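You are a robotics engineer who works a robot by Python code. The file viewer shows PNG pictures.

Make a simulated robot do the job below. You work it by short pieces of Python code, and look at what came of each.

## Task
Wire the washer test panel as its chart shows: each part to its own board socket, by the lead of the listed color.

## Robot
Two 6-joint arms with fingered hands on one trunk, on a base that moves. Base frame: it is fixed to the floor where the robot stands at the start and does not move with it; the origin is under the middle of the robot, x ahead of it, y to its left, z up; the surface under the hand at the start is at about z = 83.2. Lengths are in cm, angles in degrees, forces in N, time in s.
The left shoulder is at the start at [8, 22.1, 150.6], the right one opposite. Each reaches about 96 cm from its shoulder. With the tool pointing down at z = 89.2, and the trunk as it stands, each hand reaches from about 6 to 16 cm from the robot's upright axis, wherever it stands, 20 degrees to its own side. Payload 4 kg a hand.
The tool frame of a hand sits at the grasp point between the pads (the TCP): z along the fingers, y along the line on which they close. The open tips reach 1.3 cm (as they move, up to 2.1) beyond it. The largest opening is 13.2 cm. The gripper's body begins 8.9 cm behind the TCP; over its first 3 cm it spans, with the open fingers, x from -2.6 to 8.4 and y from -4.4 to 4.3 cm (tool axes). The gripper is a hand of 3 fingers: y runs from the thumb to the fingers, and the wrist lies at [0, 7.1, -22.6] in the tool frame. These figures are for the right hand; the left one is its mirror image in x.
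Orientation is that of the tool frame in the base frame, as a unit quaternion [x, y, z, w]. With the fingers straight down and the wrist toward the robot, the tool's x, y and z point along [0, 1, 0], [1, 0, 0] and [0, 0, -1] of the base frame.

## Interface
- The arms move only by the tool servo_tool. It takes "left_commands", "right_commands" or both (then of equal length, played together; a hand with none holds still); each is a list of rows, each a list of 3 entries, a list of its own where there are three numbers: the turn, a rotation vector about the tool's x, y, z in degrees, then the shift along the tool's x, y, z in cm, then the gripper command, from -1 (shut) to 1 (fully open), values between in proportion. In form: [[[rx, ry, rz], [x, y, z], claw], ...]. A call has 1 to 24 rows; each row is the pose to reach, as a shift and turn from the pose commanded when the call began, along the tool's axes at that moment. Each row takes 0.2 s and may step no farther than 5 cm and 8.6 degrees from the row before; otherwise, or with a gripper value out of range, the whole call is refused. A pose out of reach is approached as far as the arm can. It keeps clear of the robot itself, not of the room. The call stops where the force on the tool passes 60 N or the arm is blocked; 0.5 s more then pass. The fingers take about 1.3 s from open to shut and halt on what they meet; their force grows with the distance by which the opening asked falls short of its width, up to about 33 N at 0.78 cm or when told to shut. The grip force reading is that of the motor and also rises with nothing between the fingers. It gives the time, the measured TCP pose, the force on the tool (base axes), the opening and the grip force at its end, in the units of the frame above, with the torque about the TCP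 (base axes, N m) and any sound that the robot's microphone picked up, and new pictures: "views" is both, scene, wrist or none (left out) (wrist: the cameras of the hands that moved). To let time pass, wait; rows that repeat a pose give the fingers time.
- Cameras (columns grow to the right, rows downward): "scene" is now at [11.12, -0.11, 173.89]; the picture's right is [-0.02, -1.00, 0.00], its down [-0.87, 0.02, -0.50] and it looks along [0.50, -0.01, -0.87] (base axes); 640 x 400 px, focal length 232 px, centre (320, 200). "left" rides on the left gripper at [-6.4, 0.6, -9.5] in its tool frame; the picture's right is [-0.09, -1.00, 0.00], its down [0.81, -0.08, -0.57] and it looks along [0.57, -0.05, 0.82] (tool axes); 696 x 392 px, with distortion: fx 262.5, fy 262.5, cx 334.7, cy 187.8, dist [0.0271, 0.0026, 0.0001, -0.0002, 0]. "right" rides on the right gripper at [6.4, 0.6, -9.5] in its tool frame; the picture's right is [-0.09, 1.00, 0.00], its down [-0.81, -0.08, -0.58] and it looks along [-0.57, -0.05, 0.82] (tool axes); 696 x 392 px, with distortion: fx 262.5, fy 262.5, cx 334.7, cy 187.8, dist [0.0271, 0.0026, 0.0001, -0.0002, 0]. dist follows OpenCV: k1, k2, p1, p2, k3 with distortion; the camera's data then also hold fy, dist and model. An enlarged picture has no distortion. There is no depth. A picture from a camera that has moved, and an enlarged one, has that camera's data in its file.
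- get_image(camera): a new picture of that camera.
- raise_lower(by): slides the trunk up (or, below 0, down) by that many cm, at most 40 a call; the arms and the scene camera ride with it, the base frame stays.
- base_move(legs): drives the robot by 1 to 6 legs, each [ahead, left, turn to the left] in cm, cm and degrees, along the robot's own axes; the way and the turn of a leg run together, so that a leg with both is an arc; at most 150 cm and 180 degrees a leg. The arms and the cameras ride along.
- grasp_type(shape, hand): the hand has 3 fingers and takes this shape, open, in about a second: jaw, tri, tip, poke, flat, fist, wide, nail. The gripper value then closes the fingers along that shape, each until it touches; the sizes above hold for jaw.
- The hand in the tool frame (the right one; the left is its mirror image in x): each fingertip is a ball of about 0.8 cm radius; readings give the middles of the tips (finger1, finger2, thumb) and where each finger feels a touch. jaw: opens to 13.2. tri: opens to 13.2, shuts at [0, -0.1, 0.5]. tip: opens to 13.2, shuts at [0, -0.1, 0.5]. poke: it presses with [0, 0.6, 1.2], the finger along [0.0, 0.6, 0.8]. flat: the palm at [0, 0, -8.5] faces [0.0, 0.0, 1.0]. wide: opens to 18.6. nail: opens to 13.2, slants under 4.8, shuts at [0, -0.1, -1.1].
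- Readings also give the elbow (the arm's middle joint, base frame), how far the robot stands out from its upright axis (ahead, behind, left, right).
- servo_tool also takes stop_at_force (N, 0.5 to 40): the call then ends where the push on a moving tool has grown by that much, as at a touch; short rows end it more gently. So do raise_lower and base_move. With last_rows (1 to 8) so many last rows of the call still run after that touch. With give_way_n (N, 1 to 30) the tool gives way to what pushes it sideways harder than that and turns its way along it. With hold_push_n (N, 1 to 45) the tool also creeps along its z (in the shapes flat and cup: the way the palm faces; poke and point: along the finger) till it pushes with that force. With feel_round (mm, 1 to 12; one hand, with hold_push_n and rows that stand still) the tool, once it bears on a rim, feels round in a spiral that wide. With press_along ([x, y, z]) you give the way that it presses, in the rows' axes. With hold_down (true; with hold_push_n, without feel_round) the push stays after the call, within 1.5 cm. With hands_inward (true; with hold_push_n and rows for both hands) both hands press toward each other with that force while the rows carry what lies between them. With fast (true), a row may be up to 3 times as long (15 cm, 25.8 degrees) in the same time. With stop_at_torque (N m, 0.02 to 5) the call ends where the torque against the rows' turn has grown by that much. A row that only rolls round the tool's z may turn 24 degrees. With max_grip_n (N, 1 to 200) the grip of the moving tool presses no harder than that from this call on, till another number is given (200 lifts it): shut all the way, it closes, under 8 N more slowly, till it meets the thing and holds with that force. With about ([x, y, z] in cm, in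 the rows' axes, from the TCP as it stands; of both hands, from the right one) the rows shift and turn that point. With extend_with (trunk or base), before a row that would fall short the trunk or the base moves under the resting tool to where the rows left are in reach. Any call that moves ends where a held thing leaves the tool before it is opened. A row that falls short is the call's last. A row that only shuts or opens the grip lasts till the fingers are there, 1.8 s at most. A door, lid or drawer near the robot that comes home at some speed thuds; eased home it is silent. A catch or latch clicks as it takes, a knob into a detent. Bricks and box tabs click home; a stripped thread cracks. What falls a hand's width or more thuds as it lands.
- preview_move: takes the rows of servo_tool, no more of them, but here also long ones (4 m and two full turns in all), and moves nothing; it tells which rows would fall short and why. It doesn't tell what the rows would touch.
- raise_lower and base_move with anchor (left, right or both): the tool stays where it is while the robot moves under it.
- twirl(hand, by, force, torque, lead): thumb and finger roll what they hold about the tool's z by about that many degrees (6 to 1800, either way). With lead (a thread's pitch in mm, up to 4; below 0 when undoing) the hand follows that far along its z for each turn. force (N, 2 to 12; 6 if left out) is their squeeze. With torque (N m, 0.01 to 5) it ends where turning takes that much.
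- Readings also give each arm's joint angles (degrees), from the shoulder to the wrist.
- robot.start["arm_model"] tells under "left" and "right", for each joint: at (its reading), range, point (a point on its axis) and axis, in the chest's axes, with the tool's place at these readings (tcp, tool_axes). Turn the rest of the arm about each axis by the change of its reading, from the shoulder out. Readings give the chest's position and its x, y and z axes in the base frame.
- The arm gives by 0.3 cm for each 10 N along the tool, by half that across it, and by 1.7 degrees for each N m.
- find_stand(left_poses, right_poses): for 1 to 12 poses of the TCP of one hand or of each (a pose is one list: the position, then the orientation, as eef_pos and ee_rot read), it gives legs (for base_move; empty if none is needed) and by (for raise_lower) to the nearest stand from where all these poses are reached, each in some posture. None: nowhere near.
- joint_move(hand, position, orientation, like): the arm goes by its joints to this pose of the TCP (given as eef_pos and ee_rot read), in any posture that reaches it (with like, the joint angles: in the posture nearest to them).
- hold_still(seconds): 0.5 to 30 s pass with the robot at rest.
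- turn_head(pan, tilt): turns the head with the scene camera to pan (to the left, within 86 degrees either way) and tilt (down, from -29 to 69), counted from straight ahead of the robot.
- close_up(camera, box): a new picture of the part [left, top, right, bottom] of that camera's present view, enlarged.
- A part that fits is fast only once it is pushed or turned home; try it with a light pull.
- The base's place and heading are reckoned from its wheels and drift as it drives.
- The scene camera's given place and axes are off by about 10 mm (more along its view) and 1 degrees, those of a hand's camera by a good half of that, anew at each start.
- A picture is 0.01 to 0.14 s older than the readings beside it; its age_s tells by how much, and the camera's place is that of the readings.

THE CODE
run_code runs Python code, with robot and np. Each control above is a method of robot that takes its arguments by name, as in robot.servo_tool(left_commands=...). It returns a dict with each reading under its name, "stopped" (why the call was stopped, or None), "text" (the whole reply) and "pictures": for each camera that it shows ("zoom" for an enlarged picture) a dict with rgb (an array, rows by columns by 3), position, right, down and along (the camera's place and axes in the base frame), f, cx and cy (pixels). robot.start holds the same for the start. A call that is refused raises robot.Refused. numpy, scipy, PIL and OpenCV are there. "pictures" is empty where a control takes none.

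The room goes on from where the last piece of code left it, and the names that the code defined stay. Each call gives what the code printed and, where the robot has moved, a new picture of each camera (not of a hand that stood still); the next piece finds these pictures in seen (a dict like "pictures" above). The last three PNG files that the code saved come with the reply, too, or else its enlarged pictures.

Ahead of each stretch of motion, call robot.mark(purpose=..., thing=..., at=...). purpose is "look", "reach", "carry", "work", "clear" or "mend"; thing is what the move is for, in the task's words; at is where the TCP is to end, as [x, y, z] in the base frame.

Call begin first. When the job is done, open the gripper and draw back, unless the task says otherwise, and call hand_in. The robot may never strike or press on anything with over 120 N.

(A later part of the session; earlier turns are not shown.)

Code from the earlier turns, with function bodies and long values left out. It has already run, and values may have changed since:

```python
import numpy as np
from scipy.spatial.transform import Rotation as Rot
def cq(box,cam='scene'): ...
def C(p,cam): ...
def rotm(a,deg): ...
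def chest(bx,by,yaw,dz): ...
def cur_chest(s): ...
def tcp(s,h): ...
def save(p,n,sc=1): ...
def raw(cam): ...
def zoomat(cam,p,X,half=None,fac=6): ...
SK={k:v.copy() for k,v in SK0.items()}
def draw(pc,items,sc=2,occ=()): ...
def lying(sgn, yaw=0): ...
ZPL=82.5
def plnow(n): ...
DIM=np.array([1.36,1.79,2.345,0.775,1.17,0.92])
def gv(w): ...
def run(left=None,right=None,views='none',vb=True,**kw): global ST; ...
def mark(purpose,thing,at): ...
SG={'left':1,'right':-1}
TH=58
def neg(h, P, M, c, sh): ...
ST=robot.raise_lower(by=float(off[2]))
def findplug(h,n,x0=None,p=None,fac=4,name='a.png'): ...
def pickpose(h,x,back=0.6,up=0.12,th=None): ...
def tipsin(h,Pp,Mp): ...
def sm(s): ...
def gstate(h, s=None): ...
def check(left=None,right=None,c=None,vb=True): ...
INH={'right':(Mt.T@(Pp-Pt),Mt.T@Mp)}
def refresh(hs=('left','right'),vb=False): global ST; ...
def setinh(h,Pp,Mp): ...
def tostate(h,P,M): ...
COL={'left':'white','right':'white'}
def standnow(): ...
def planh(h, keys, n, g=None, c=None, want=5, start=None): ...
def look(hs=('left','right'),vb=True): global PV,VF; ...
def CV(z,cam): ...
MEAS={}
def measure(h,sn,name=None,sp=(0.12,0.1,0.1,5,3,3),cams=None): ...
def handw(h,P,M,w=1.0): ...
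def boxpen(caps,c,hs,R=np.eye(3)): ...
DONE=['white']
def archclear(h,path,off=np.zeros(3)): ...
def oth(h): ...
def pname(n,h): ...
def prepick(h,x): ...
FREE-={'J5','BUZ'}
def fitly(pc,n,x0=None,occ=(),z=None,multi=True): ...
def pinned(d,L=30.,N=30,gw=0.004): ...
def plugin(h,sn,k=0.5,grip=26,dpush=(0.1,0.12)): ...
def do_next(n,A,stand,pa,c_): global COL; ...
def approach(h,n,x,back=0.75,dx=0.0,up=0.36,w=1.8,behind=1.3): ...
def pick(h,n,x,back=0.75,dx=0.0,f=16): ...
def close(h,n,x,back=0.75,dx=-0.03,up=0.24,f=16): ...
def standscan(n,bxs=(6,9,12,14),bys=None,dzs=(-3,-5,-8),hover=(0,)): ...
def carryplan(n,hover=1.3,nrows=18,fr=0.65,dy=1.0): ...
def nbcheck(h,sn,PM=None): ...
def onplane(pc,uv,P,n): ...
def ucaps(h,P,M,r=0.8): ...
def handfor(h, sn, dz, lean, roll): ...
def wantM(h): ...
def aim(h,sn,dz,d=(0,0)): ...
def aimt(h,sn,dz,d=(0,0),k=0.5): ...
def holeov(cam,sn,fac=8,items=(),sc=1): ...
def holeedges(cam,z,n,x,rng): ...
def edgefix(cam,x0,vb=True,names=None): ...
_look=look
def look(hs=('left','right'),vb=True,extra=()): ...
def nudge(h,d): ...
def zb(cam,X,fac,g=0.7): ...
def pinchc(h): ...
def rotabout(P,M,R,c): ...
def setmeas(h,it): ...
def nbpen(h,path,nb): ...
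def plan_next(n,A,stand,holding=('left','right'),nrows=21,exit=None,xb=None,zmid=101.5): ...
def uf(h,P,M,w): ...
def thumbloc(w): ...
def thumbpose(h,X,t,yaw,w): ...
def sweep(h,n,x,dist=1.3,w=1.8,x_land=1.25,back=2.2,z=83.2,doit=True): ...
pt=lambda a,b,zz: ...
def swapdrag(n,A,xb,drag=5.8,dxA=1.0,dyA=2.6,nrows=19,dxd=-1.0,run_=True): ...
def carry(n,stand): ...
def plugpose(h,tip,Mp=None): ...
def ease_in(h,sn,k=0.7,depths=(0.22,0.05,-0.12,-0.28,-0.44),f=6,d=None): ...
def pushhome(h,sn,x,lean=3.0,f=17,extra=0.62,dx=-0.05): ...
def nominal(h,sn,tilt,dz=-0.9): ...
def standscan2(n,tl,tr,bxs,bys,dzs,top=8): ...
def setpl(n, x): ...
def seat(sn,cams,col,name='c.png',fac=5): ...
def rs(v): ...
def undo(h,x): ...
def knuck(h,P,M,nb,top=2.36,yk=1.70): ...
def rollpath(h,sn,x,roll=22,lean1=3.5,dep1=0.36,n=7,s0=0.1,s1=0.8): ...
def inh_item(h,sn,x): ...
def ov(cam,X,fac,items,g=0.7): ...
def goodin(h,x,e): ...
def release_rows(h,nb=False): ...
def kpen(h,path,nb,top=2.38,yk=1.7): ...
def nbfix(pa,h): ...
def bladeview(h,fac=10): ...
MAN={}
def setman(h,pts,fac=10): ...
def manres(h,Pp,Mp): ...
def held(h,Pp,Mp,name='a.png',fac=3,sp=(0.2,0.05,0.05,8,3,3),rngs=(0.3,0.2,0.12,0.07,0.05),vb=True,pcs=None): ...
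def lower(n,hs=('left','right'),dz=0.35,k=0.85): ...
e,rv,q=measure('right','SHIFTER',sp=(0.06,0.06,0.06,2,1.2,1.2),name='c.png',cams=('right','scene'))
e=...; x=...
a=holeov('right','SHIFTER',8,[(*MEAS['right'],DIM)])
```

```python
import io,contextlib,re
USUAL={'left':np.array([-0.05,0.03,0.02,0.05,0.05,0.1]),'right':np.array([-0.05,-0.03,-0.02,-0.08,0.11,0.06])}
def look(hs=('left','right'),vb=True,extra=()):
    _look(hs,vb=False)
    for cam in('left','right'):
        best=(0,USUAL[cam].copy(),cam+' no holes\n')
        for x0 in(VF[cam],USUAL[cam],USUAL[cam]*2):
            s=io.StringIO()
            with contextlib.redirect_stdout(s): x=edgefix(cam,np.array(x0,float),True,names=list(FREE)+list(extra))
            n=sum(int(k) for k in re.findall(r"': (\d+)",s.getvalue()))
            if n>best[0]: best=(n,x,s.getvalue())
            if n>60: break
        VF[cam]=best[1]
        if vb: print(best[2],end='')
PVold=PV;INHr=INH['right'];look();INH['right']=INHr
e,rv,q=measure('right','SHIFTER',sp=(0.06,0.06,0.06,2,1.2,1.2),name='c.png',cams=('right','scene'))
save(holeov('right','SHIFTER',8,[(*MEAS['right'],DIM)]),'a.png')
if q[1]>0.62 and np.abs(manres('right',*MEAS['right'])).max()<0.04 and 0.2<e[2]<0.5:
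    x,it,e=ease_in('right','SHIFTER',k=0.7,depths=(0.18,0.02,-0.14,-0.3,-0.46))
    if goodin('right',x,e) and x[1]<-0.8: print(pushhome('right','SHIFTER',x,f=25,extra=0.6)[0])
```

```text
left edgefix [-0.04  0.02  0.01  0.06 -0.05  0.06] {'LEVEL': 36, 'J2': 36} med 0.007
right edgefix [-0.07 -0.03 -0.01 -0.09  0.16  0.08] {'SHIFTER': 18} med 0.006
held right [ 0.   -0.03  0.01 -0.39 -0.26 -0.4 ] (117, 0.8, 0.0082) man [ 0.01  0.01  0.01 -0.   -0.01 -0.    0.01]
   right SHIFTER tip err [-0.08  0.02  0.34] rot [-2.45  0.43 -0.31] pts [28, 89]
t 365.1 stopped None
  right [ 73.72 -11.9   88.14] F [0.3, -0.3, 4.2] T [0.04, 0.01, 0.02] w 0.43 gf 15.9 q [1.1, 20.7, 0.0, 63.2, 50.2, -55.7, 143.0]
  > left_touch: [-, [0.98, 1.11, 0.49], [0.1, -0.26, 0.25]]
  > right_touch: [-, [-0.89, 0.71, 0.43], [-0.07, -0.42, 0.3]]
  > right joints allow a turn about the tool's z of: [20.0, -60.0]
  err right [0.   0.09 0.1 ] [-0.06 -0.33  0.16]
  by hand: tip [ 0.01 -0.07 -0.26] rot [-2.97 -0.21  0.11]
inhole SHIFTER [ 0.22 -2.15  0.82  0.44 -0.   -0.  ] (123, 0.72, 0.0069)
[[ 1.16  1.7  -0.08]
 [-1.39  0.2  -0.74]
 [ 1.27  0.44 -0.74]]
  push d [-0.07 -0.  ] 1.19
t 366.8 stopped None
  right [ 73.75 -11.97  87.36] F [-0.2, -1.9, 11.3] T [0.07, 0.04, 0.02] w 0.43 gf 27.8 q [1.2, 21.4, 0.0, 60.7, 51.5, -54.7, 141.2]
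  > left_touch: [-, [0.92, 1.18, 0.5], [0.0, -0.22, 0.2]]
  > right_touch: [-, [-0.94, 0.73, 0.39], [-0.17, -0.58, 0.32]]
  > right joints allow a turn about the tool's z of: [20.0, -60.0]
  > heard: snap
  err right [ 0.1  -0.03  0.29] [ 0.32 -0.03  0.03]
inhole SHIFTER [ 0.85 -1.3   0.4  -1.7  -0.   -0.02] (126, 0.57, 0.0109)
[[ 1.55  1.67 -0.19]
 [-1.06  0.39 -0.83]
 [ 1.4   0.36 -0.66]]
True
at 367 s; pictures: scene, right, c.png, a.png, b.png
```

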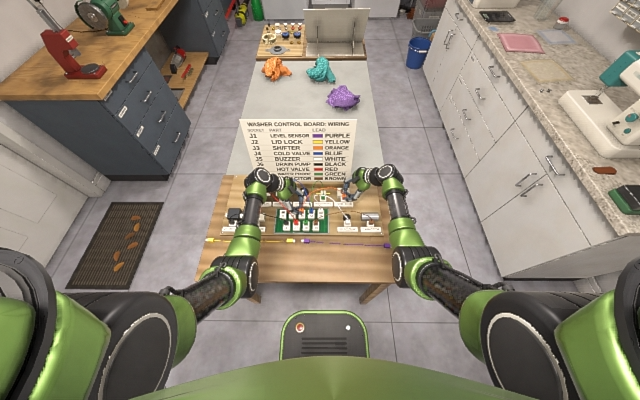

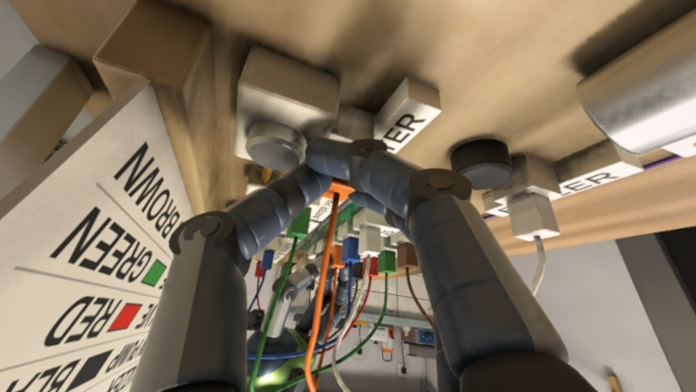

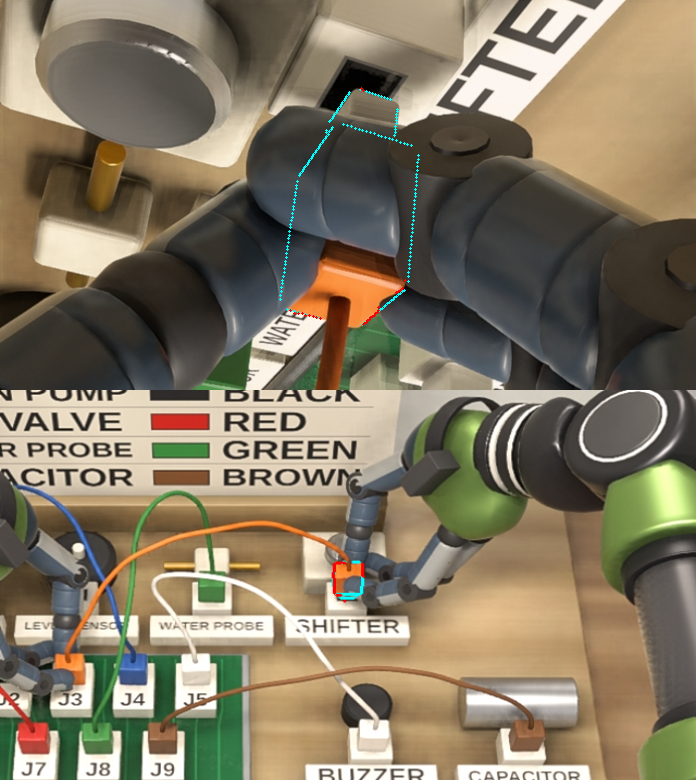

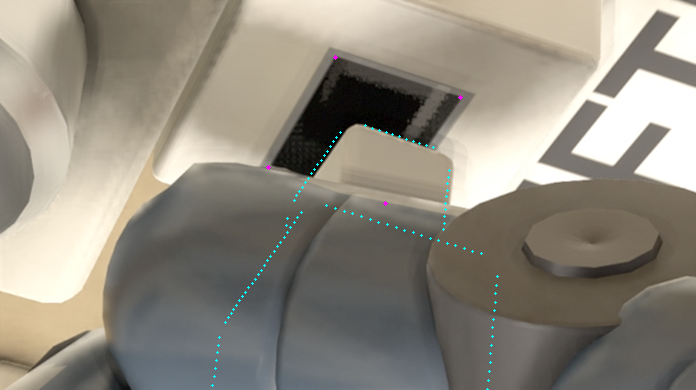

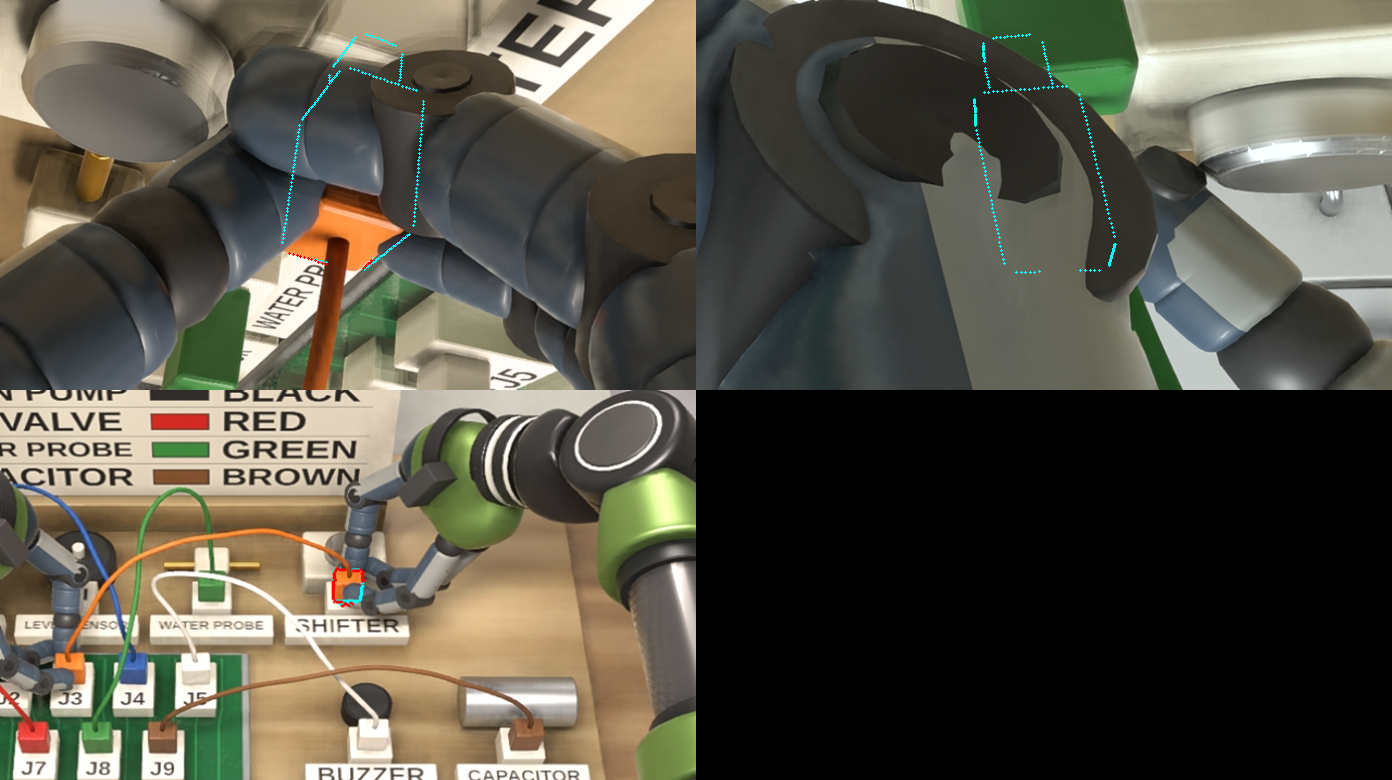

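```python
DONE.append('orange');MAN.clear()
for c_y,nm in((-28,'purpleR'),(4.6,'purpleL')):
    pc=CV(zoomat('scene',PV['scene'],[53,c_y,83],fac=8),'scene');x,q,_=fitly(pc,nm,plnow(nm));print(nm,plnow(nm).round(2),x,q)
    if q[1]>0.6 and q[0]>120: setpl(nm,x)
def panelboxes():
    o=SK['J6']-np.array([61.2,13.2,85.52]);B=[]   # measured front obstacles, in the present frame
    def bx(n,x0,x1,y0,y1,z1): B.append((n,np.array([(x0+x1)/2,(y0+y1)/2,(82+z1)/2])+o*[1,1,0],np.array([(x1-x0)/2,(y1-y0)/2,(z1-82)/2])))
    bx('panel',57.2,85,-26.5,42.2,83.2);bx('pcb',57.8,70,-3.8,18.3,83.6)
    for n in('LID','DRAIN','BUZ','CAP'):
        y=SK[n][1]-o[1];bx('lab'+n,58.2,60.3,y-4.2,y+4.2,84.6);bx(n,60.2,62.8,y-1.35,y+1.35,85.52)
        if n not in FREE: bx('plug'+n,60.8,62.2,y-0.9,y+0.9,87.9)
    for n in('J6','J7','J8','J9'):
        y=SK[n][1]-o[1];bx(n,58.6,62.3,y-1.3,y+1.3,85.52);bx('plug'+n,60.5,61.9,y-0.9,y+0.9,87.9)
    return B
def panelpen(h,path):
    B=panelboxes();return [max((float(boxpen(handw(h,P,M,max(1,(g+1)*6.6)),c,hs)[0]),n) for n,c,hs in B) for P,M,g in path]
def sweeppath(h,x,dist,t0,yaw0,yaw1,w=1.8,x_land=1.25,back=2.2,z=83.2):
    Rz=rotm([0,0,1],x[2]);c=np.r_[x[:2],0];pt=lambda a,b,zz:c+Rz@np.array([a,-SG[h]*b,0])+[0,0,zz];tp=lambda X,t,y:(*thumbpose(h,X,t,y,w),gv(w))
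    pre=tp(pt(x_land,back+0.6,z+4.2),t0,yaw0)
    path=[tp(pt(x_land,back+0.45,z+3.3),t0,yaw0),tp(pt(x_land,back+0.25,z+1.8),t0,yaw0),tp(pt(x_land,back+0.08,z+0.6),t0,yaw0),tp(pt(x_land-0.15,back,z+0.05),t0,yaw0)]
    n=max(4,int(np.ceil((TH-t0)/5.5)))
    for s in np.linspace(0,1,n+1)[1:]:
        s2=0.5*s+0.5*sm(s);path.append(tp(pt(x_land-0.15-(x_land-0.15-0.97+dist)*s2,back,z),t0+(TH-t0)*s2,yaw0+(yaw1-yaw0)*s2))
    return pre,path
x=plnow('purpleR');stand=(2.0,-13.0,-23);cP=chest(*stand[:2],0,stand[2])
for t0 in(38,44,50):
    pre,path=sweeppath('right',x,2.2,t0,4,8);print(t0,panelpen('right',path),[round(neg('right',P,M,cP,1)[0]) for P,M,g in [pre]+path],archclear('right',[pre]+path))
```

```text
purpleR [ 52.79 -27.79  -2.76] [ 52.75 -27.69  -2.99] (151, 0.89, 0.0037)
purpleL [54.55  4.56 -3.25] [54.53  4.66 -3.54] (198, 0.7, 0.0104)
38 [(-2.35, 'plugCAP'), (-1.85, 'labCAP'), (-0.81, 'labCAP'), (-0.4, 'labCAP'), (-0.54, 'labCAP'), (-1.1, 'labCAP'), (-1.33, 'panel'), (-1.65, 'panel')] [13, 13, 12, 11, 10, 11, 12, 12, 13] (-2.7, 't3', 'brown', 2)
44 [(-2.23, 'plugCAP'), (-1.55, 'labCAP'), (-0.43, 'labCAP'), (-0.08, 'labCAP'), (-0.38, 'labCAP'), (-0.92, 'panel'), (-1.28, 'panel'), (-1.65, 'panel')] [14, 13, 12, 11, 11, 11, 12, 12, 13] (-2.7, 't3', 'brown', 1)
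50 [(-2.16, 'plugCAP'), (-1.12, 'labCAP'), (-0.05, 'labCAP'), (0.18, 'labCAP'), (-0.28, 'labCAP'), (-0.74, 'panel'), (-1.23, 'panel'), (-1.65, 'panel')] [15, 14, 12, 11, 11, 11, 12, 12, 13] (-2.8, 't3', 'brown', 1)
at 367 s; pictures: 3502_zoom.png, 3503_zoom.png
```

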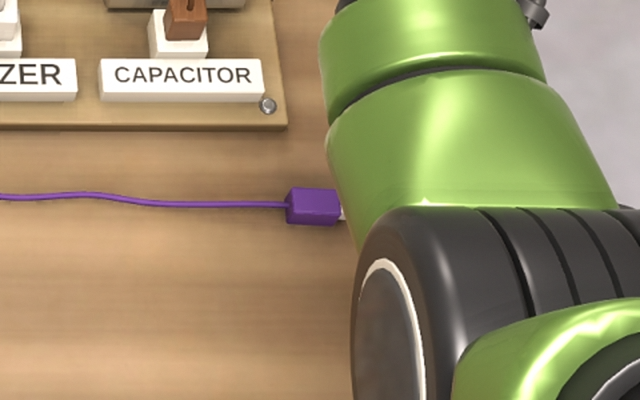

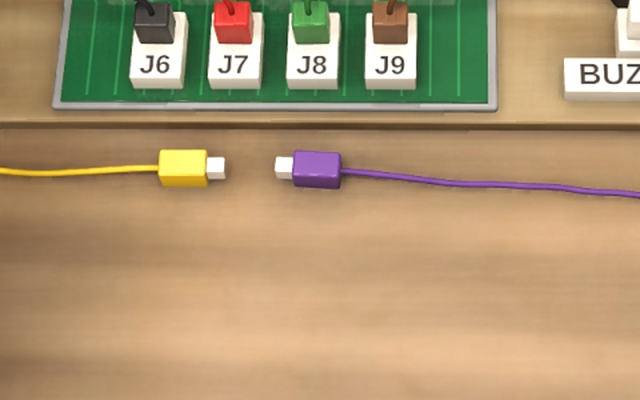

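```python
import inspect
print(TH,SG,COL,standnow())
for n in ['purple','yellow']:
    for h in SG: print(n,h,plnow(pname(n,h)))
```

```text
58 {'left': 1, 'right': -1} {'left': 'orange', 'right': 'orange'} [ 9.87 -2.85 -2.16]
purple left [54.53  4.59 -3.54]
purple right [ 52.76 -27.75  -2.99]
yellow left [54.82 43.27 -2.16]
yellow right [54.6  10.68  0.14]
at 367 s; pictures: none, as the robot has not moved
```

```python
save(cq([150,120,510,300]),'c.png',1.5)
```

```text
at 367 s; pictures: c.png
```

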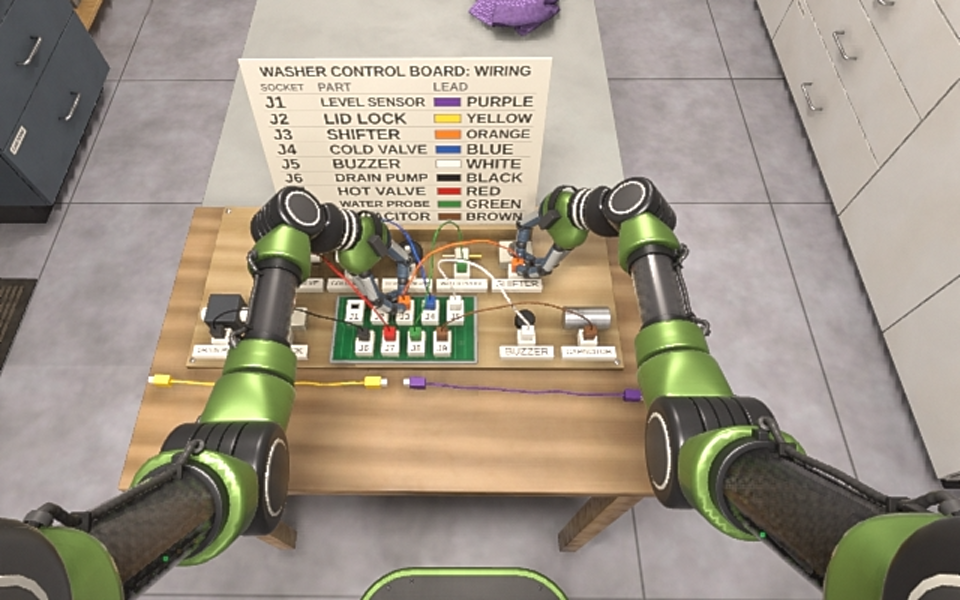

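```python
_prepick0=prepick
OVR={}
def prepick(h,x): return OVR[h].copy() if h in OVR else _prepick0(h,x)
xa=plnow(pname('purple','right'))
pre,path=sweeppath('right',xa,2.2,t0=38,yaw0=4,yaw1=8)
print('direct pick pen',panelpen('right',[(*pickpose('right',xa,0.75,0.24),gv(1.8))]))
print('sweep pen',panelpen('right',[pre]+path))
OVR['right']=tostate('right',*pre[:2]);print(OVR)
stand=(2,-13,-23)
pa,c_=plan_next('purple','right',stand)
print(gstate('left'),gstate('right'),ST['left_contact_force'],ST['right_contact_force'])
for h in SG: print(h,[np.round(tostate(h,P,M),1).tolist() for P,M,g in pa[h][:8]])
```

```text
direct pick pen [(1.25, 'labCAP')]
sweep pen [(-2.76, 'plugCAP'), (-2.35, 'plugCAP'), (-1.85, 'labCAP'), (-0.81, 'labCAP'), (-0.4, 'labCAP'), (-0.54, 'labCAP'), (-1.1, 'labCAP'), (-1.33, 'panel'), (-1.65, 'panel')]
{'right': array([ 52.41, -25.24,  87.52,  38.  ,   4.  ,   0.  ])}
left arch [(2.9, 'palm', 'blue'), (0.9, 'u3', 'red'), (0.5, 't2', 'blue'), (-4.6, 't1', 'blue'), (-8.4, 't1', 'blue'), (-9.0, '', 'white'), (-9.0, '', 'white')]
right arch [(-0.6, 'l1', 'orange'), (-2.3, 'l1', 'orange'), (-4.8, 't1', 'orange'), (-7.8, 'l1', 'white'), (-8.2, 'l1', 'white'), (-9.0, '', 'white'), (-9.0, '', 'white')]
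margins {'left': (11.7, 12, [4.0, 18.0, 0.0, 102.0, 33.0, -95.0, 160.0]), 'right': (7.8, 13, [-5.0, 17.0, 0.0, 105.0, 18.0, -86.0, 164.0])} 
 arms (11.6, 'wrist', 'wrist', 22) low {'left': (86.2, 'u1', 0), 'right': (86.2, 'u1', 0)} step [2.6 5. ]
(7.8, 11.6, np.True_)
left pick margin 14.2
right pick margin 6.9
[ 66.74   6.98  87.41 -26.05  -9.32   9.16] [ 73.52 -11.33  87.47 -27.87   1.77   0.6 ] [0.7, -0.7, 10.9] [-0.2, -1.9, 11.3]
left [[66.7, 7.0, 88.0, -26.0, -9.3, 9.2], [66.7, 7.0, 88.1, -26.0, -9.3, 9.2], [66.7, 7.2, 89.1, -26.0, -9.3, 9.2], [66.7, 7.5, 90.0, -26.0, -9.3, 9.2], [66.7, 7.8, 91.2, -26.0, -9.3, 9.2], [66.7, 8.2, 92.4, -26.0, -9.3, 9.2], [66.7, 8.6, 93.8, -26.0, -9.3, 9.2], [66.7, 9.1, 95.4, -25.6, -9.3, 9.0]]
right [[73.5, -11.3, 88.1, -27.9, 1.8, 0.6], [73.5, -11.3, 88.2, -27.9, 1.8, 0.6], [73.5, -11.7, 89.2, -27.9, 1.8, 0.6], [73.5, -12.0, 90.2, -27.9, 1.8, 0.6], [73.5, -12.4, 91.3, -27.9, 1.8, 0.6], [73.5, -12.7, 92.5, -27.9, 1.8, 0.6], [73.5, -13.1, 93.9, -27.9, 1.8, 0.6], [73.4, -13.5, 95.4, -27.2, 1.8, 0.6]]
at 367 s; pictures: none, as the robot has not moved
```

```python
o=do_next('purple','right',stand,pa,c_)
print(o)
```

```text
t 372.0 stopped None
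  left [ 64.05  22.18 111.38] F [-0.1, 0.4, 0.1] T [0.02, 0.02, 0.02] w 2.53 gf 0.0 q [-0.2, 14.6, 0.0, 120.0, 5.9, -102.2, 149.7]
  right [ 60.45 -15.03 109.05] F [0.4, -0.3, -1.2] T [0.0, 0.04, 0.01] w 2.71 gf 0.1 q [-30.1, 11.7, 0.0, 113.4, -29.9, -99.7, 158.9]
  > left joints allow a turn about the tool's z of: [30.0, -20.0]
  > right joints allow a turn about the tool's z of: [10.0, -40.0]
  err left [-0.17  0.03 -0.6 ] [-0.25 -0.06 -0.06]
  err right [-0.13  0.23 -0.59] [-0.24  0.22 -0.14]
t 377.3 stopped None
  left [55.87 11.95 90.6 ] F [0.2, -0.9, 0.8] T [0.04, -0.02, 0.01] w 2.53 gf 0.0 q [-0.2, 14.4, 0.0, 120.1, 5.8, -101.8, 149.6]
  right [ 52.33 -25.38  88.08] F [0.6, 1.0, 0.1] T [0.0, 0.01, 0.0] w 2.71 gf 0.0 q [-30.1, 11.7, 0.0, 113.1, -29.9, -99.5, 159.0]
stand [  1.76 -13.09 -22.87] 0.5271063004302443
frame [-0.19 -0.26  0.06  0.  ] 1
purpleR [ 52.7  -27.69  -2.67] shift [-0.06  0.06  0.32] (173, 0.86, 0.0091)
(array([ 52.7 , -27.69,  -2.67]), (173, 0.86, 0.0091))
at 377 s; pictures: scene, right, left, c.png, a.png
```

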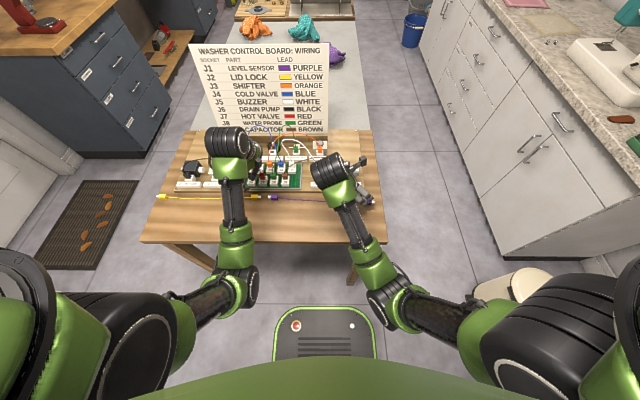

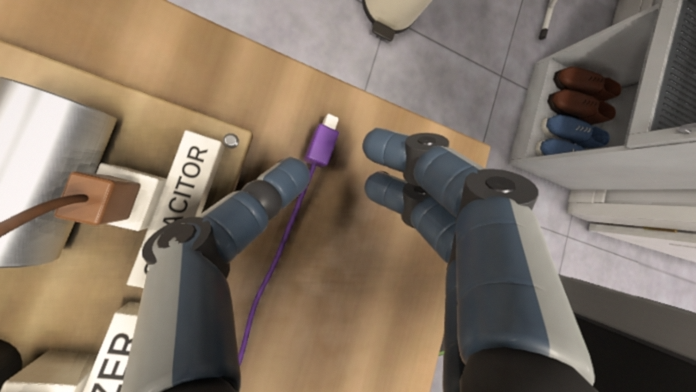

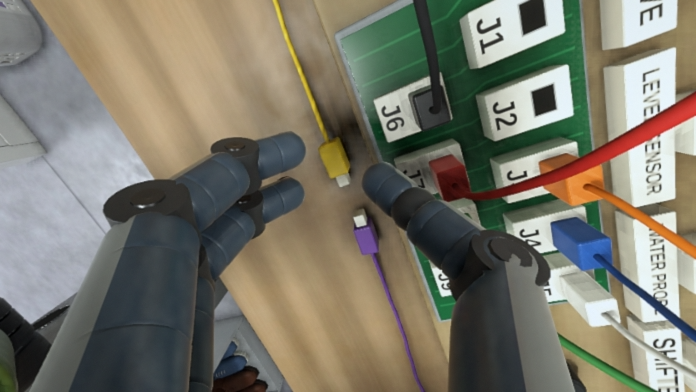

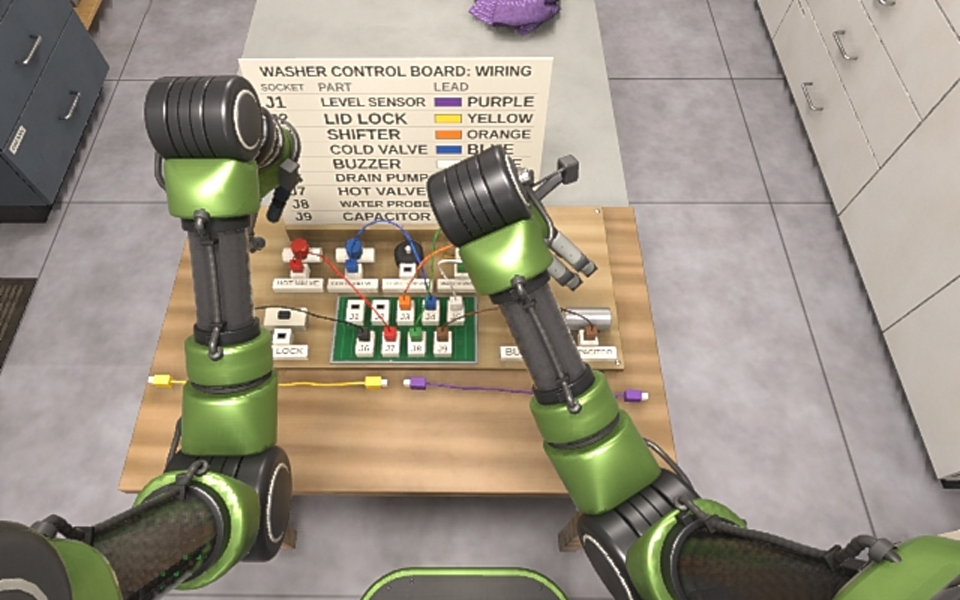

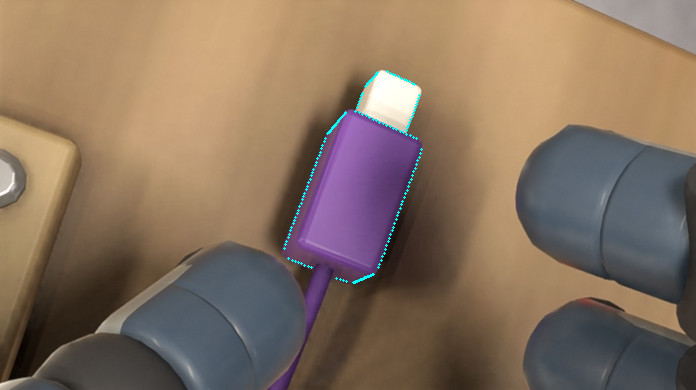

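```python
OVR.clear()
x0=o[0]
pre,path=sweeppath('right',x0,2.2,t0=38,yaw0=4,yaw1=8)
print(panelpen('right',path));c_=check(right=path);print(c_)
if c_[0]>2 and c_[2]:
    mark('work','purple lead',path[-1][0]);r=run(right=path,stop_at_force=6);refresh(['right'])
    o2=findplug('right','purpleR',x0+[-1.9,0.1,8],fac=3)
```

```text
[(-2.42, 'plugCAP'), (-1.89, 'labCAP'), (-0.84, 'labCAP'), (-0.44, 'labCAP'), (-0.6, 'labCAP'), (-1.15, 'panel'), (-1.39, 'panel'), (-1.72, 'panel')]
margins {'left': (13.7, 0, [-0.0, 15.0, 0.0, 119.0, 6.0, -101.0, 149.0]), 'right': (10.3, 3, [-29.0, 9.0, 0.0, 109.0, -29.0, -93.0, 162.0])} 
 arms (8.9, 'fore', 'wrist', 7) low {'left': (89.0, 't1', 0), 'right': (82.4, 't1', 3)} step [1.5 6.1]
(10.3, 8.9, np.True_)
t 380.7 stopped None
  right [ 50.06 -25.72  84.04] F [0.4, -0.1, 2.4] T [-0.01, -0.03, 0.01] w 1.7 gf 0.0 q [-39.0, 6.3, 0.0, 103.6, -47.3, -93.0, 159.6]
  > right_touch: [-, -, [-0.54, -2.0, 1.48]]
  > right joints allow a turn about the tool's z of: [10.0, -50.0]
  err right [-0.06 -0.08  0.01] [ 0.08 -0.08  0.21]
purpleR [ 50.78 -27.56   4.04] shift [-0.02  0.03 -1.28] (131, 0.99, 0.0036)
at 381 s; pictures: scene, right, a.png
```

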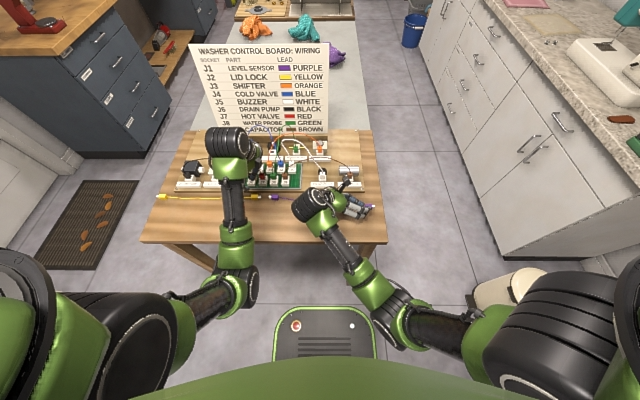

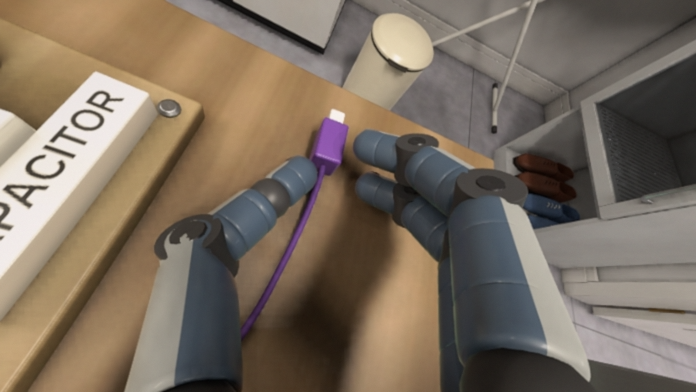

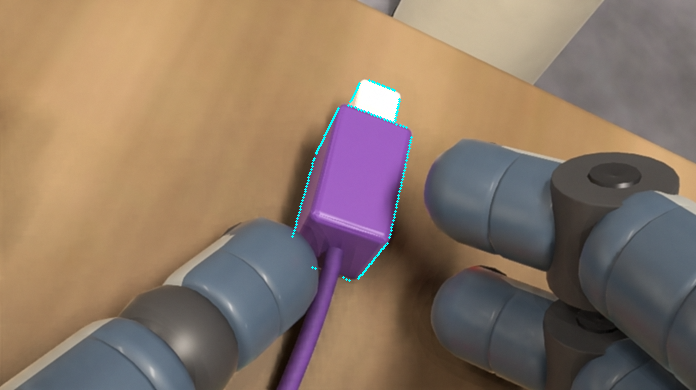

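```python
x1=o2[0];h='right'
print(tipsin(h,np.r_[x1[:2],ZPL],lying(SG[h],x1[2])))
P1,M1=pickpose(h,x1,0.78,0.36);P,M=tcp(ST,h);print(P1-P,np.degrees(Rot.from_matrix(M1@M.T).as_rotvec()))
print(panelpen(h,[(P1,M1,gv(1.8)),(P1,M1,gv(1.2))]))
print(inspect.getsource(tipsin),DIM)
```

```text
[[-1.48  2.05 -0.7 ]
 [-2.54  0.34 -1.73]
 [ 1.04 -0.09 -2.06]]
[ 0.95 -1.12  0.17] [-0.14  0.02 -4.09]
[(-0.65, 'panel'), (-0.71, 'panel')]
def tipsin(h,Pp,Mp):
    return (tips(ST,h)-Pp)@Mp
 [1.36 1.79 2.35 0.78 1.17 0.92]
at 381 s; pictures: none, as the robot has not moved
```

```python
d=P1-P;rv=Rot.from_matrix(M1@M.T).as_rotvec()
path=[(P+d*np.array(s)+[0,0,u],Rot.from_rotvec(rv*a).as_matrix()@M,gv(1.8)) for s,u,a in(([0.55,0.08,0.6],0.08,0.4),([0.92,0.4,1],0.1,0.8),([1,0.8,1],0.04,1),([1,1,1],0,1))]
c_=check(right=path);print(c_)
mark('reach','purple lead',P1);r=run(right=path,stop_at_force=9);refresh([h])
x2,q=findplug(h,'purpleR',x1,fac=3,name='b.png');print(tipsin(h,np.r_[x2[:2],ZPL],lying(SG[h],x2[2])))
if not r['stopped'] and q[1]>0.7 and q[0]>45 and np.linalg.norm((x2-x1)[:2])<0.6:
    r=close(h,'purple',x2,back=0.78,f=16)
```

```text
margins {'left': (13.9, 0, [-0.0, 15.0, 0.0, 119.0, 6.0, -101.0, 149.0]), 'right': (10.9, 2, [-36.0, 9.0, 0.0, 100.0, -48.0, -94.0, 161.0])} 
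 arms (9.1, 'fore', 'wrist', 0) low {'left': (88.9, 't1', 0), 'right': (82.4, 't1', 0)} step [0.6 1.6]
(10.9, 9.1, np.True_)
t 382.0 stopped None
  right [ 50.98 -26.84  84.06] F [-0.5, -0.3, -0.1] T [0.02, 0.0, -0.01] w 1.94 gf 0.1 q [-36.5, 8.2, 0.0, 101.4, -47.7, -94.0, 160.6]
  > right joints allow a turn about the tool's z of: [10.0, -50.0]
  err right [-0.02 -0.12  0.03] [ 0.08  0.06 -0.03]
purpleR [ 50.68 -27.99   2.62] shift [-0.09 -0.43 -1.42] (152, 0.67, 0.0128)
[[-0.66  2.43  0.34]
 [-1.67  0.72 -0.74]
 [ 1.89  0.35 -0.97]]
at 382 s; pictures: scene, right, b.png
```

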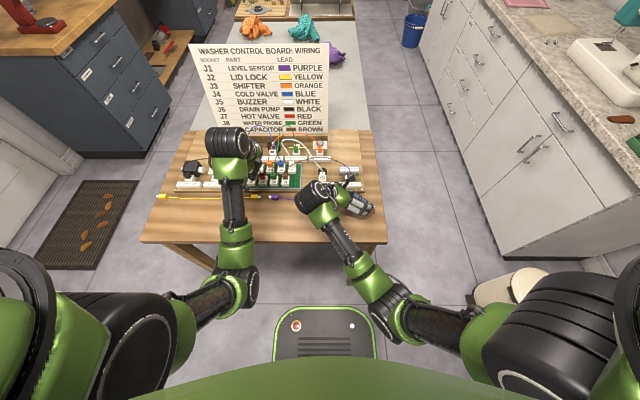

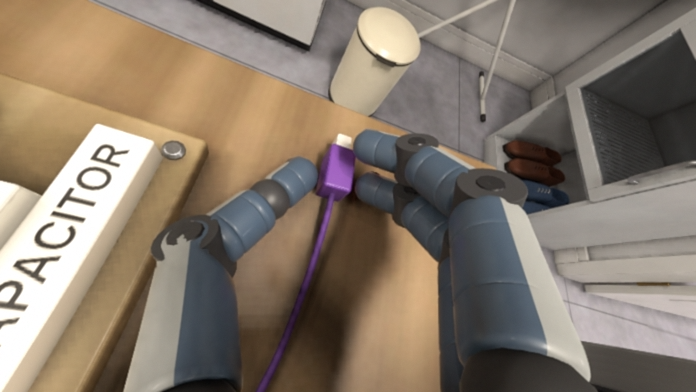

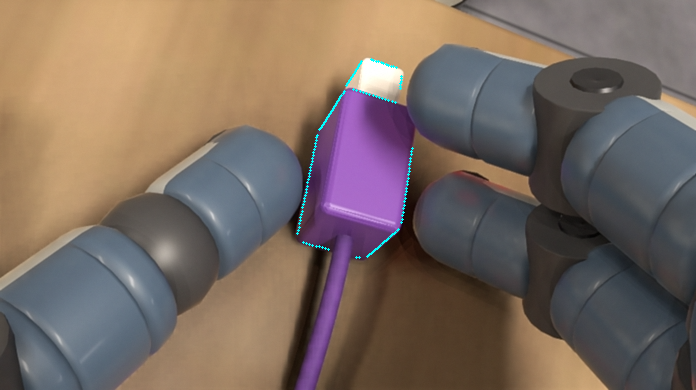

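```python
r=close('right','purple',x2,back=0.78,f=16)
oL=findplug('left','purpleL',fac=5,name='a.png')
```

```text
corr [-0.03 -0.1  -0.31]
t 383.7 stopped None
  right [ 50.92 -27.05  83.93] F [0.4, 0.5, 2.3] T [-0.04, 0.02, 0.0] w 0.79 gf 15.8 q [-36.3, 8.6, 0.0, 100.4, -48.4, -94.2, 162.1]
  > right_touch: [[0.7, 0.12, 1.26], [-0.87, 0.73, 0.42], [-0.26, -0.44, 0.27]]
  > right joints allow a turn about the tool's z of: [10.0, -50.0]
  err right [0.02 0.1  0.02] [-0.17 -0.31 -0.06]
held right [ 0.05 -0.01 -0.01  9.77  2.42 -1.14] (18, 0.56, 0.0164) man 
[[ 0.44  1.86 -0.42]
 [-1.27  0.21 -1.07]
 [ 1.32  0.38 -1.1 ]]
purpleL [54.34  4.32 -4.33] shift [-0.19 -0.27 -0.79] (136, 0.93, 0.0031)
at 384 s; pictures: scene, right, c.png, a.png
```

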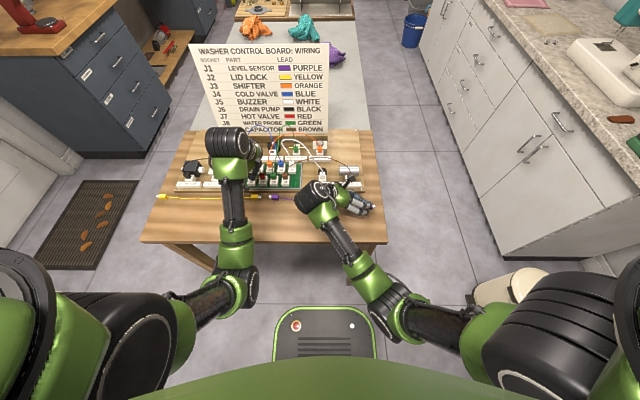

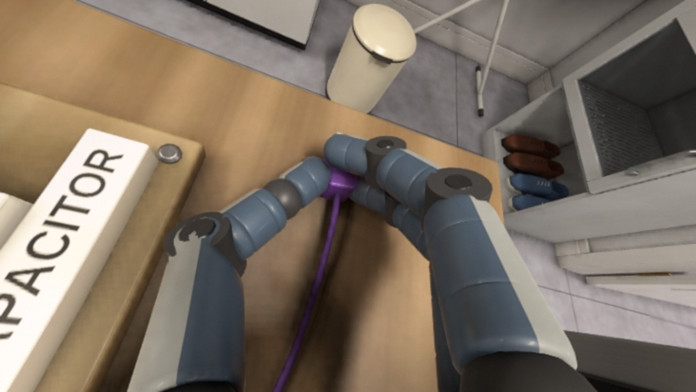

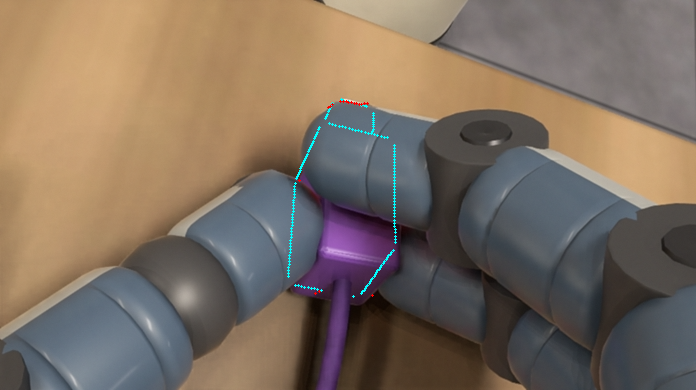

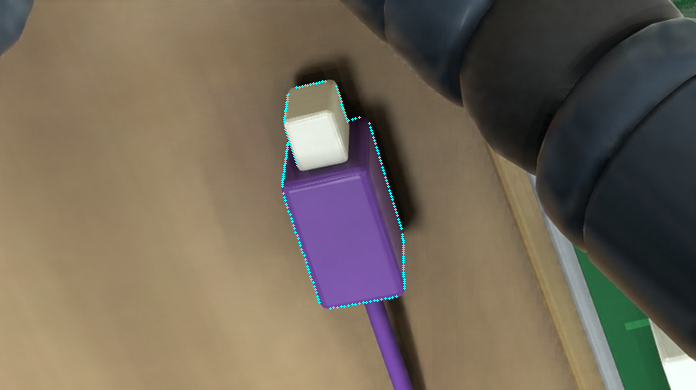

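```python
h='right';p=raw(h);Pp=np.r_[x2[:2],ZPL]
z=zoomat(h,p,Pp,fac=5);pc=C(z,h);pc=dict(pc);pc['rgb']=(255*(pc['rgb']/255.)**0.7).astype(np.uint8)
a=draw(pc,[(Pp,lying(SG[h],x2[2]),DIM)],1,())
ps=raw('scene');z2=zoomat('scene',ps,Pp,fac=12);pc2=C(z2,'scene')
b=draw(pc2,[(Pp,lying(SG[h],x2[2]),DIM)],1,())
save(a,'a.png');save(b,'b.png')
print(tipsin(h,Pp,lying(SG[h],x2[2])));print(INH)
```

```text
[[ 0.54  1.79 -0.15]
 [-1.24  0.31 -0.99]
 [ 1.36  0.44 -1.1 ]]
{'right': (array([-0.41,  0.02,  1.44]), array([[ 0.38,  0.84,  0.38],
       [-0.92,  0.39,  0.07],
       [-0.09, -0.38,  0.92]])), 'left': (array([0.39, 0.29, 1.2 ]), array([[-0.48,  0.7 , -0.52],
       [-0.83, -0.55,  0.03],
       [-0.27,  0.45,  0.85]]))}
at 384 s; pictures: a.png, b.png
```

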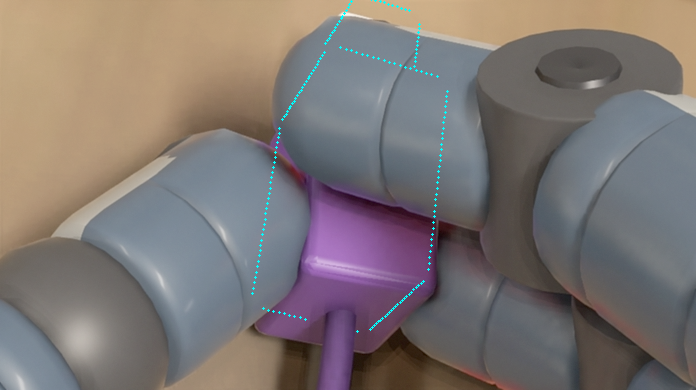

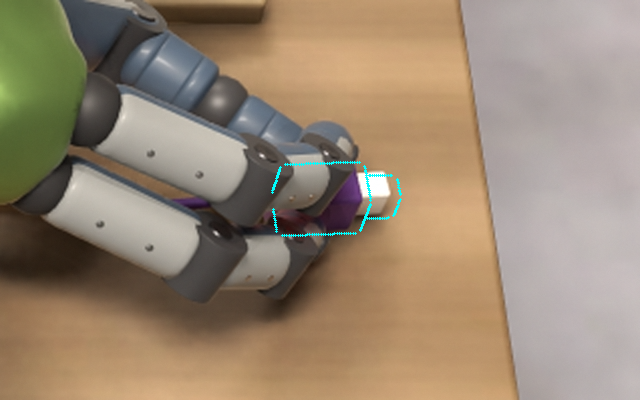

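```python
h='right'
pcs=[C(zoomat(h,p,Pp,fac=4),h),C(z2,'scene')];pcs[0]['sig']=0.03;pcs[1]['sig']=0.06
Pq,Mq,q=held(h,np.r_[x2[0]+0.02,-27.66,ZPL],lying(SG[h],x2[2]),pcs=pcs,name='a.png',sp=(0.1,0.05,0.15,3,3,3),rngs=(0.2,0.12,0.07,0.05))
print(Pq,tipsin(h,Pq,Mq));setinh(h,Pq,Mq)
# where the left plug would be pickable
for xb in ([53.2,-2.2,-15],[53.2,-2.2,-22],[52.5,-2.5,-15],[52,-3,-15],[51.5,-3,-15],[52.5,-2.5,-10],[52,-3,-10]):
    xb=np.array(xb,float);print(xb,panelpen('left',[(*pickpose('left',xb,0.78,0.24),gv(1.8))]),round(neg('left',*pickpose('left',xb),cur_chest(ST),1)[0],1))
print(gstate('right'),gstate('left'))
```

```text
held right [ 0.03  0.    0.05 -0.45  1.1   0.34] (61, 0.51, 0.019) man []
[ 50.75 -27.71  83.  ] [[ 0.47  1.78  0.16]
 [-1.3   0.31 -0.73]
 [ 1.3   0.43 -0.79]]
[ 53.2  -2.2 -15. ] [(0.14, 'panel')] 16.2
[ 53.2  -2.2 -22. ] [(-0.28, 'panel')] 21.4
[ 52.5  -2.5 -15. ] [(-0.19, 'panel')] 15.7
[ 52.  -3. -15.] [(-0.56, 'panel')] 15.1
[ 51.5  -3.  -15. ] [(-0.98, 'panel')] 14.9
[ 52.5  -2.5 -10. ] [(0.1, 'panel')] 12.1
[ 52.  -3. -10.] [(-0.15, 'panel')] 11.6
[ 50.71 -27.    83.27  58.24   2.45  -0.29] [55.34 11.44 89.81 14.96 -3.95 -0.38]
at 384 s; pictures: a.png
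```

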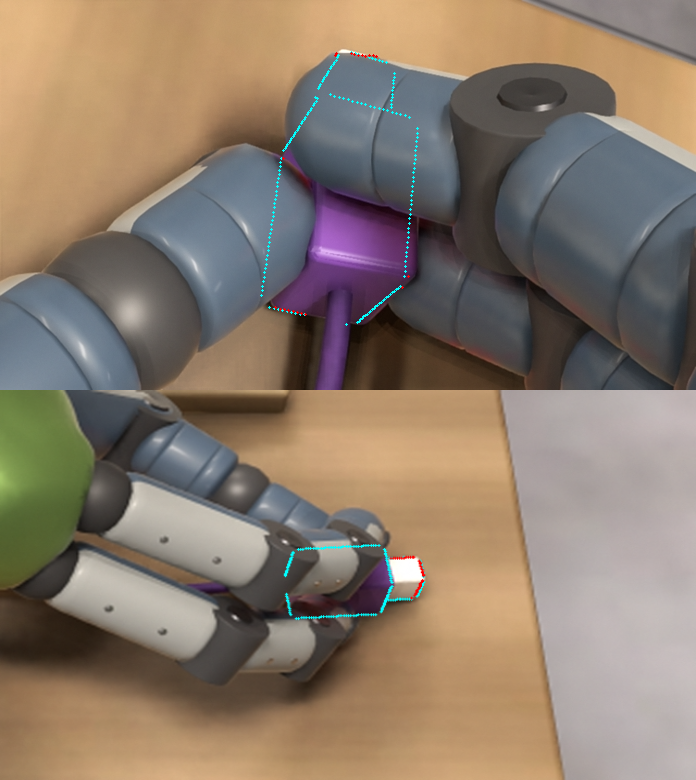

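```python
def tractrix(A,Bp,L=None):
    A=[np.array(a[:2],float) for a in A];B=np.array(Bp[:2],float);L=np.linalg.norm(A[0]-B) if L is None else L
    for a0,a1 in zip(A[:-1],A[1:]):
        for s in np.linspace(0,1,11)[1:]:
            a=a0+(a1-a0)*s;d=np.linalg.norm(a-B)
            if d>L: B=B+(a-B)*(d-L)/d
    return B,a-B
def diagdrag(n,A,xb0,d1,d2,ret,nrows=22,yawA=0,xb=None,tb=0.5):
    B=oth(A);g0=gstate(A);gb=gstate(B);s=SG[A]
    k1=np.r_[g0[:3]+[d1[0],s*d1[1],1.9],g0[3]-7,g0[4]+(yawA-g0[4])*0.6,0];k2=np.r_[g0[:3]+[d2[0],s*d2[1],2.1],g0[3]-14,yawA,0]
    k3=np.array([k2[0]+ret[0],k2[1]-s*ret[1],87.6,-12,-s*6,0])
    pA=planh(A,[(0.07,g0+[-0.6,0,1.2,-1.5,0,0]),(0.26,k1),(0.44,k2),(0.97,k3)],nrows)
    S=[g0]+[tostate(A,P,M) for P,M,_ in pA];m=int(np.argmax([np.linalg.norm(a[:2]-xb0[:2]) for a in S]))
    Bn,v=tractrix(S[:m+1],xb0,np.linalg.norm(g0[:2]-xb0[:2])+0.2);yaw=np.degrees(np.arctan2(-s*v[0],s*v[1]));xb=np.r_[Bn,yaw] if xb is None else np.array(xb,float)
    print('predict',Bn,yaw,'end dist',np.linalg.norm(S[-1][:2]-Bn),'max dist',np.linalg.norm(S[m][:2]-Bn))
    pb=prepick(B,xb);pa={A:pA,B:planh(B,[(tb,gb+(pb-gb)*0.25),(1,pb)],nrows)}
    c_=check(pa['left'],pa['right']);print(c_)
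    print('panel',max(panelpen(B,pa[B])),max(panelpen(A,pa[A])),'pick',panelpen(B,[(*pickpose(B,xb,0.78,0.24),gv(1.8))]),round(neg(B,*pickpose(B,xb),cur_chest(ST),1)[0],1),'arch',archclear(B,pa[B]))
    return pa,c_,xb
xb0=oL[0]
for d1,d2,ret,ya in (((-6.5,0.8),(-9.5,4.5),(1.5,2.2),0),((-7,0.5),(-10.5,4.2),(1.5,2.2),-3)):
    pa,c_,xb=diagdrag('purple','right',xb0,d1,d2,ret,yawA=ya)
```

```text
predict [52.39 -1.78] -20.621377316459768 end dist 29.166659536382397 max dist 31.72739663073959
margins {'left': (14.0, 0, [-1.0, 14.0, 0.0, 119.0, 5.0, -101.0, 149.0]), 'right': (8.4, 15, [-9.0, -6.0, 0.0, 139.0, 6.0, -99.0, 161.0])} 
 arms (3.2, 'wrist', 'hand', 21) low {'left': (86.2, 't1', 21), 'right': (83.1, 'l1', 0)} step [1.6 6.4]
(8.4, 3.2, np.True_)
panel (-2.6, 'plugJ8') (-1.24, 'panel') pick [(-0.78, 'panel')] 20.4 arch (-0.3, 't3', 'green', 7)
predict [52.23 -1.81] -22.246046899593658 end dist 29.14852453802618 max dist 31.727396630739594
margins {'left': (14.0, 0, [-1.0, 14.0, 0.0, 119.0, 5.0, -101.0, 149.0]), 'right': (6.9, 16, [-5.0, -7.0, 0.0, 140.0, 12.0, -99.0, 163.0])} 
 arms (3.1, 'wrist', 'hand', 21) low {'left': (86.2, 't1', 21), 'right': (83.1, 'l1', 0)} step [1.7 6.5]
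(6.9, 3.1, np.True_)
panel (-2.61, 'plugJ7') (-1.23, 'panel') pick [(-1.1, 'panel')] 21.5 arch (-0.4, 't3', 'green', 7)
at 384 s; pictures: none, as the robot has not moved
```

```python
pa,c_,xb=diagdrag('purple','right',xb0,(-6.8,0.7),(-10,4.5),(1.0,1.8),yawA=0)
if c_[0]>2 and c_[1]>2.5 and c_[2]:
    mark('carry','purple lead',pa['right'][-1][0]);r=run(pa['left'],pa['right']);refresh()
    oL=findplug('left','purpleL',xb)
```

```text
predict [52.27 -1.93] -21.358463935392145 end dist 29.703782206001968 max dist 31.72739663073959
margins {'left': (14.0, 0, [-1.0, 14.0, 0.0, 119.0, 5.0, -101.0, 149.0]), 'right': (7.1, 15, [-9.0, -7.0, 0.0, 140.0, 6.0, -99.0, 161.0])} 
 arms (3.4, 'wrist', 'hand', 21) low {'left': (86.2, 't1', 21), 'right': (83.1, 'l1', 0)} step [1.7 6.4]
(7.1, 3.4, np.True_)
panel (-2.6, 'plugJ7') (-1.24, 'panel') pick [(-0.97, 'panel')] 20.7 arch (-0.3, 't3', 'green', 7)
t 389.5 stopped None
  left [52.75 -4.87 88.18] F [0.3, 0.4, 0.3] T [0.0, 0.01, -0.02] w 2.53 gf 0.1 q [-42.9, 9.5, 0.0, 106.7, -43.5, -90.7, 148.3]
  right [ 42.07 -30.36  87.8 ] F [-0.2, 0.5, 0.1] T [-0.01, -0.02, -0.03] w 0.69 gf 7.7 q [7.7, -7.0, 0.0, 138.0, 33.6, -99.0, 161.1]
  > right_touch: [-, [-0.93, 0.68, 0.41], [-0.31, -0.56, 0.3]]
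  > left joints allow a turn about the tool's z of: [40.0, -20.0]
  > right joints allow a turn about the tool's z of: [10.0, -40.0]
  err left [0.23 0.01 0.2 ] [-0.13  0.09  0.09]
  err right [ 0.01 -0.07 -0.08] [0.24 0.19 0.07]
purpleL [ 51.8   -2.42 -26.23] shift [-0.47 -0.48 -4.87] (167, 0.98, 0.0035)
at 389 s; pictures: scene, right, left, a.png
```

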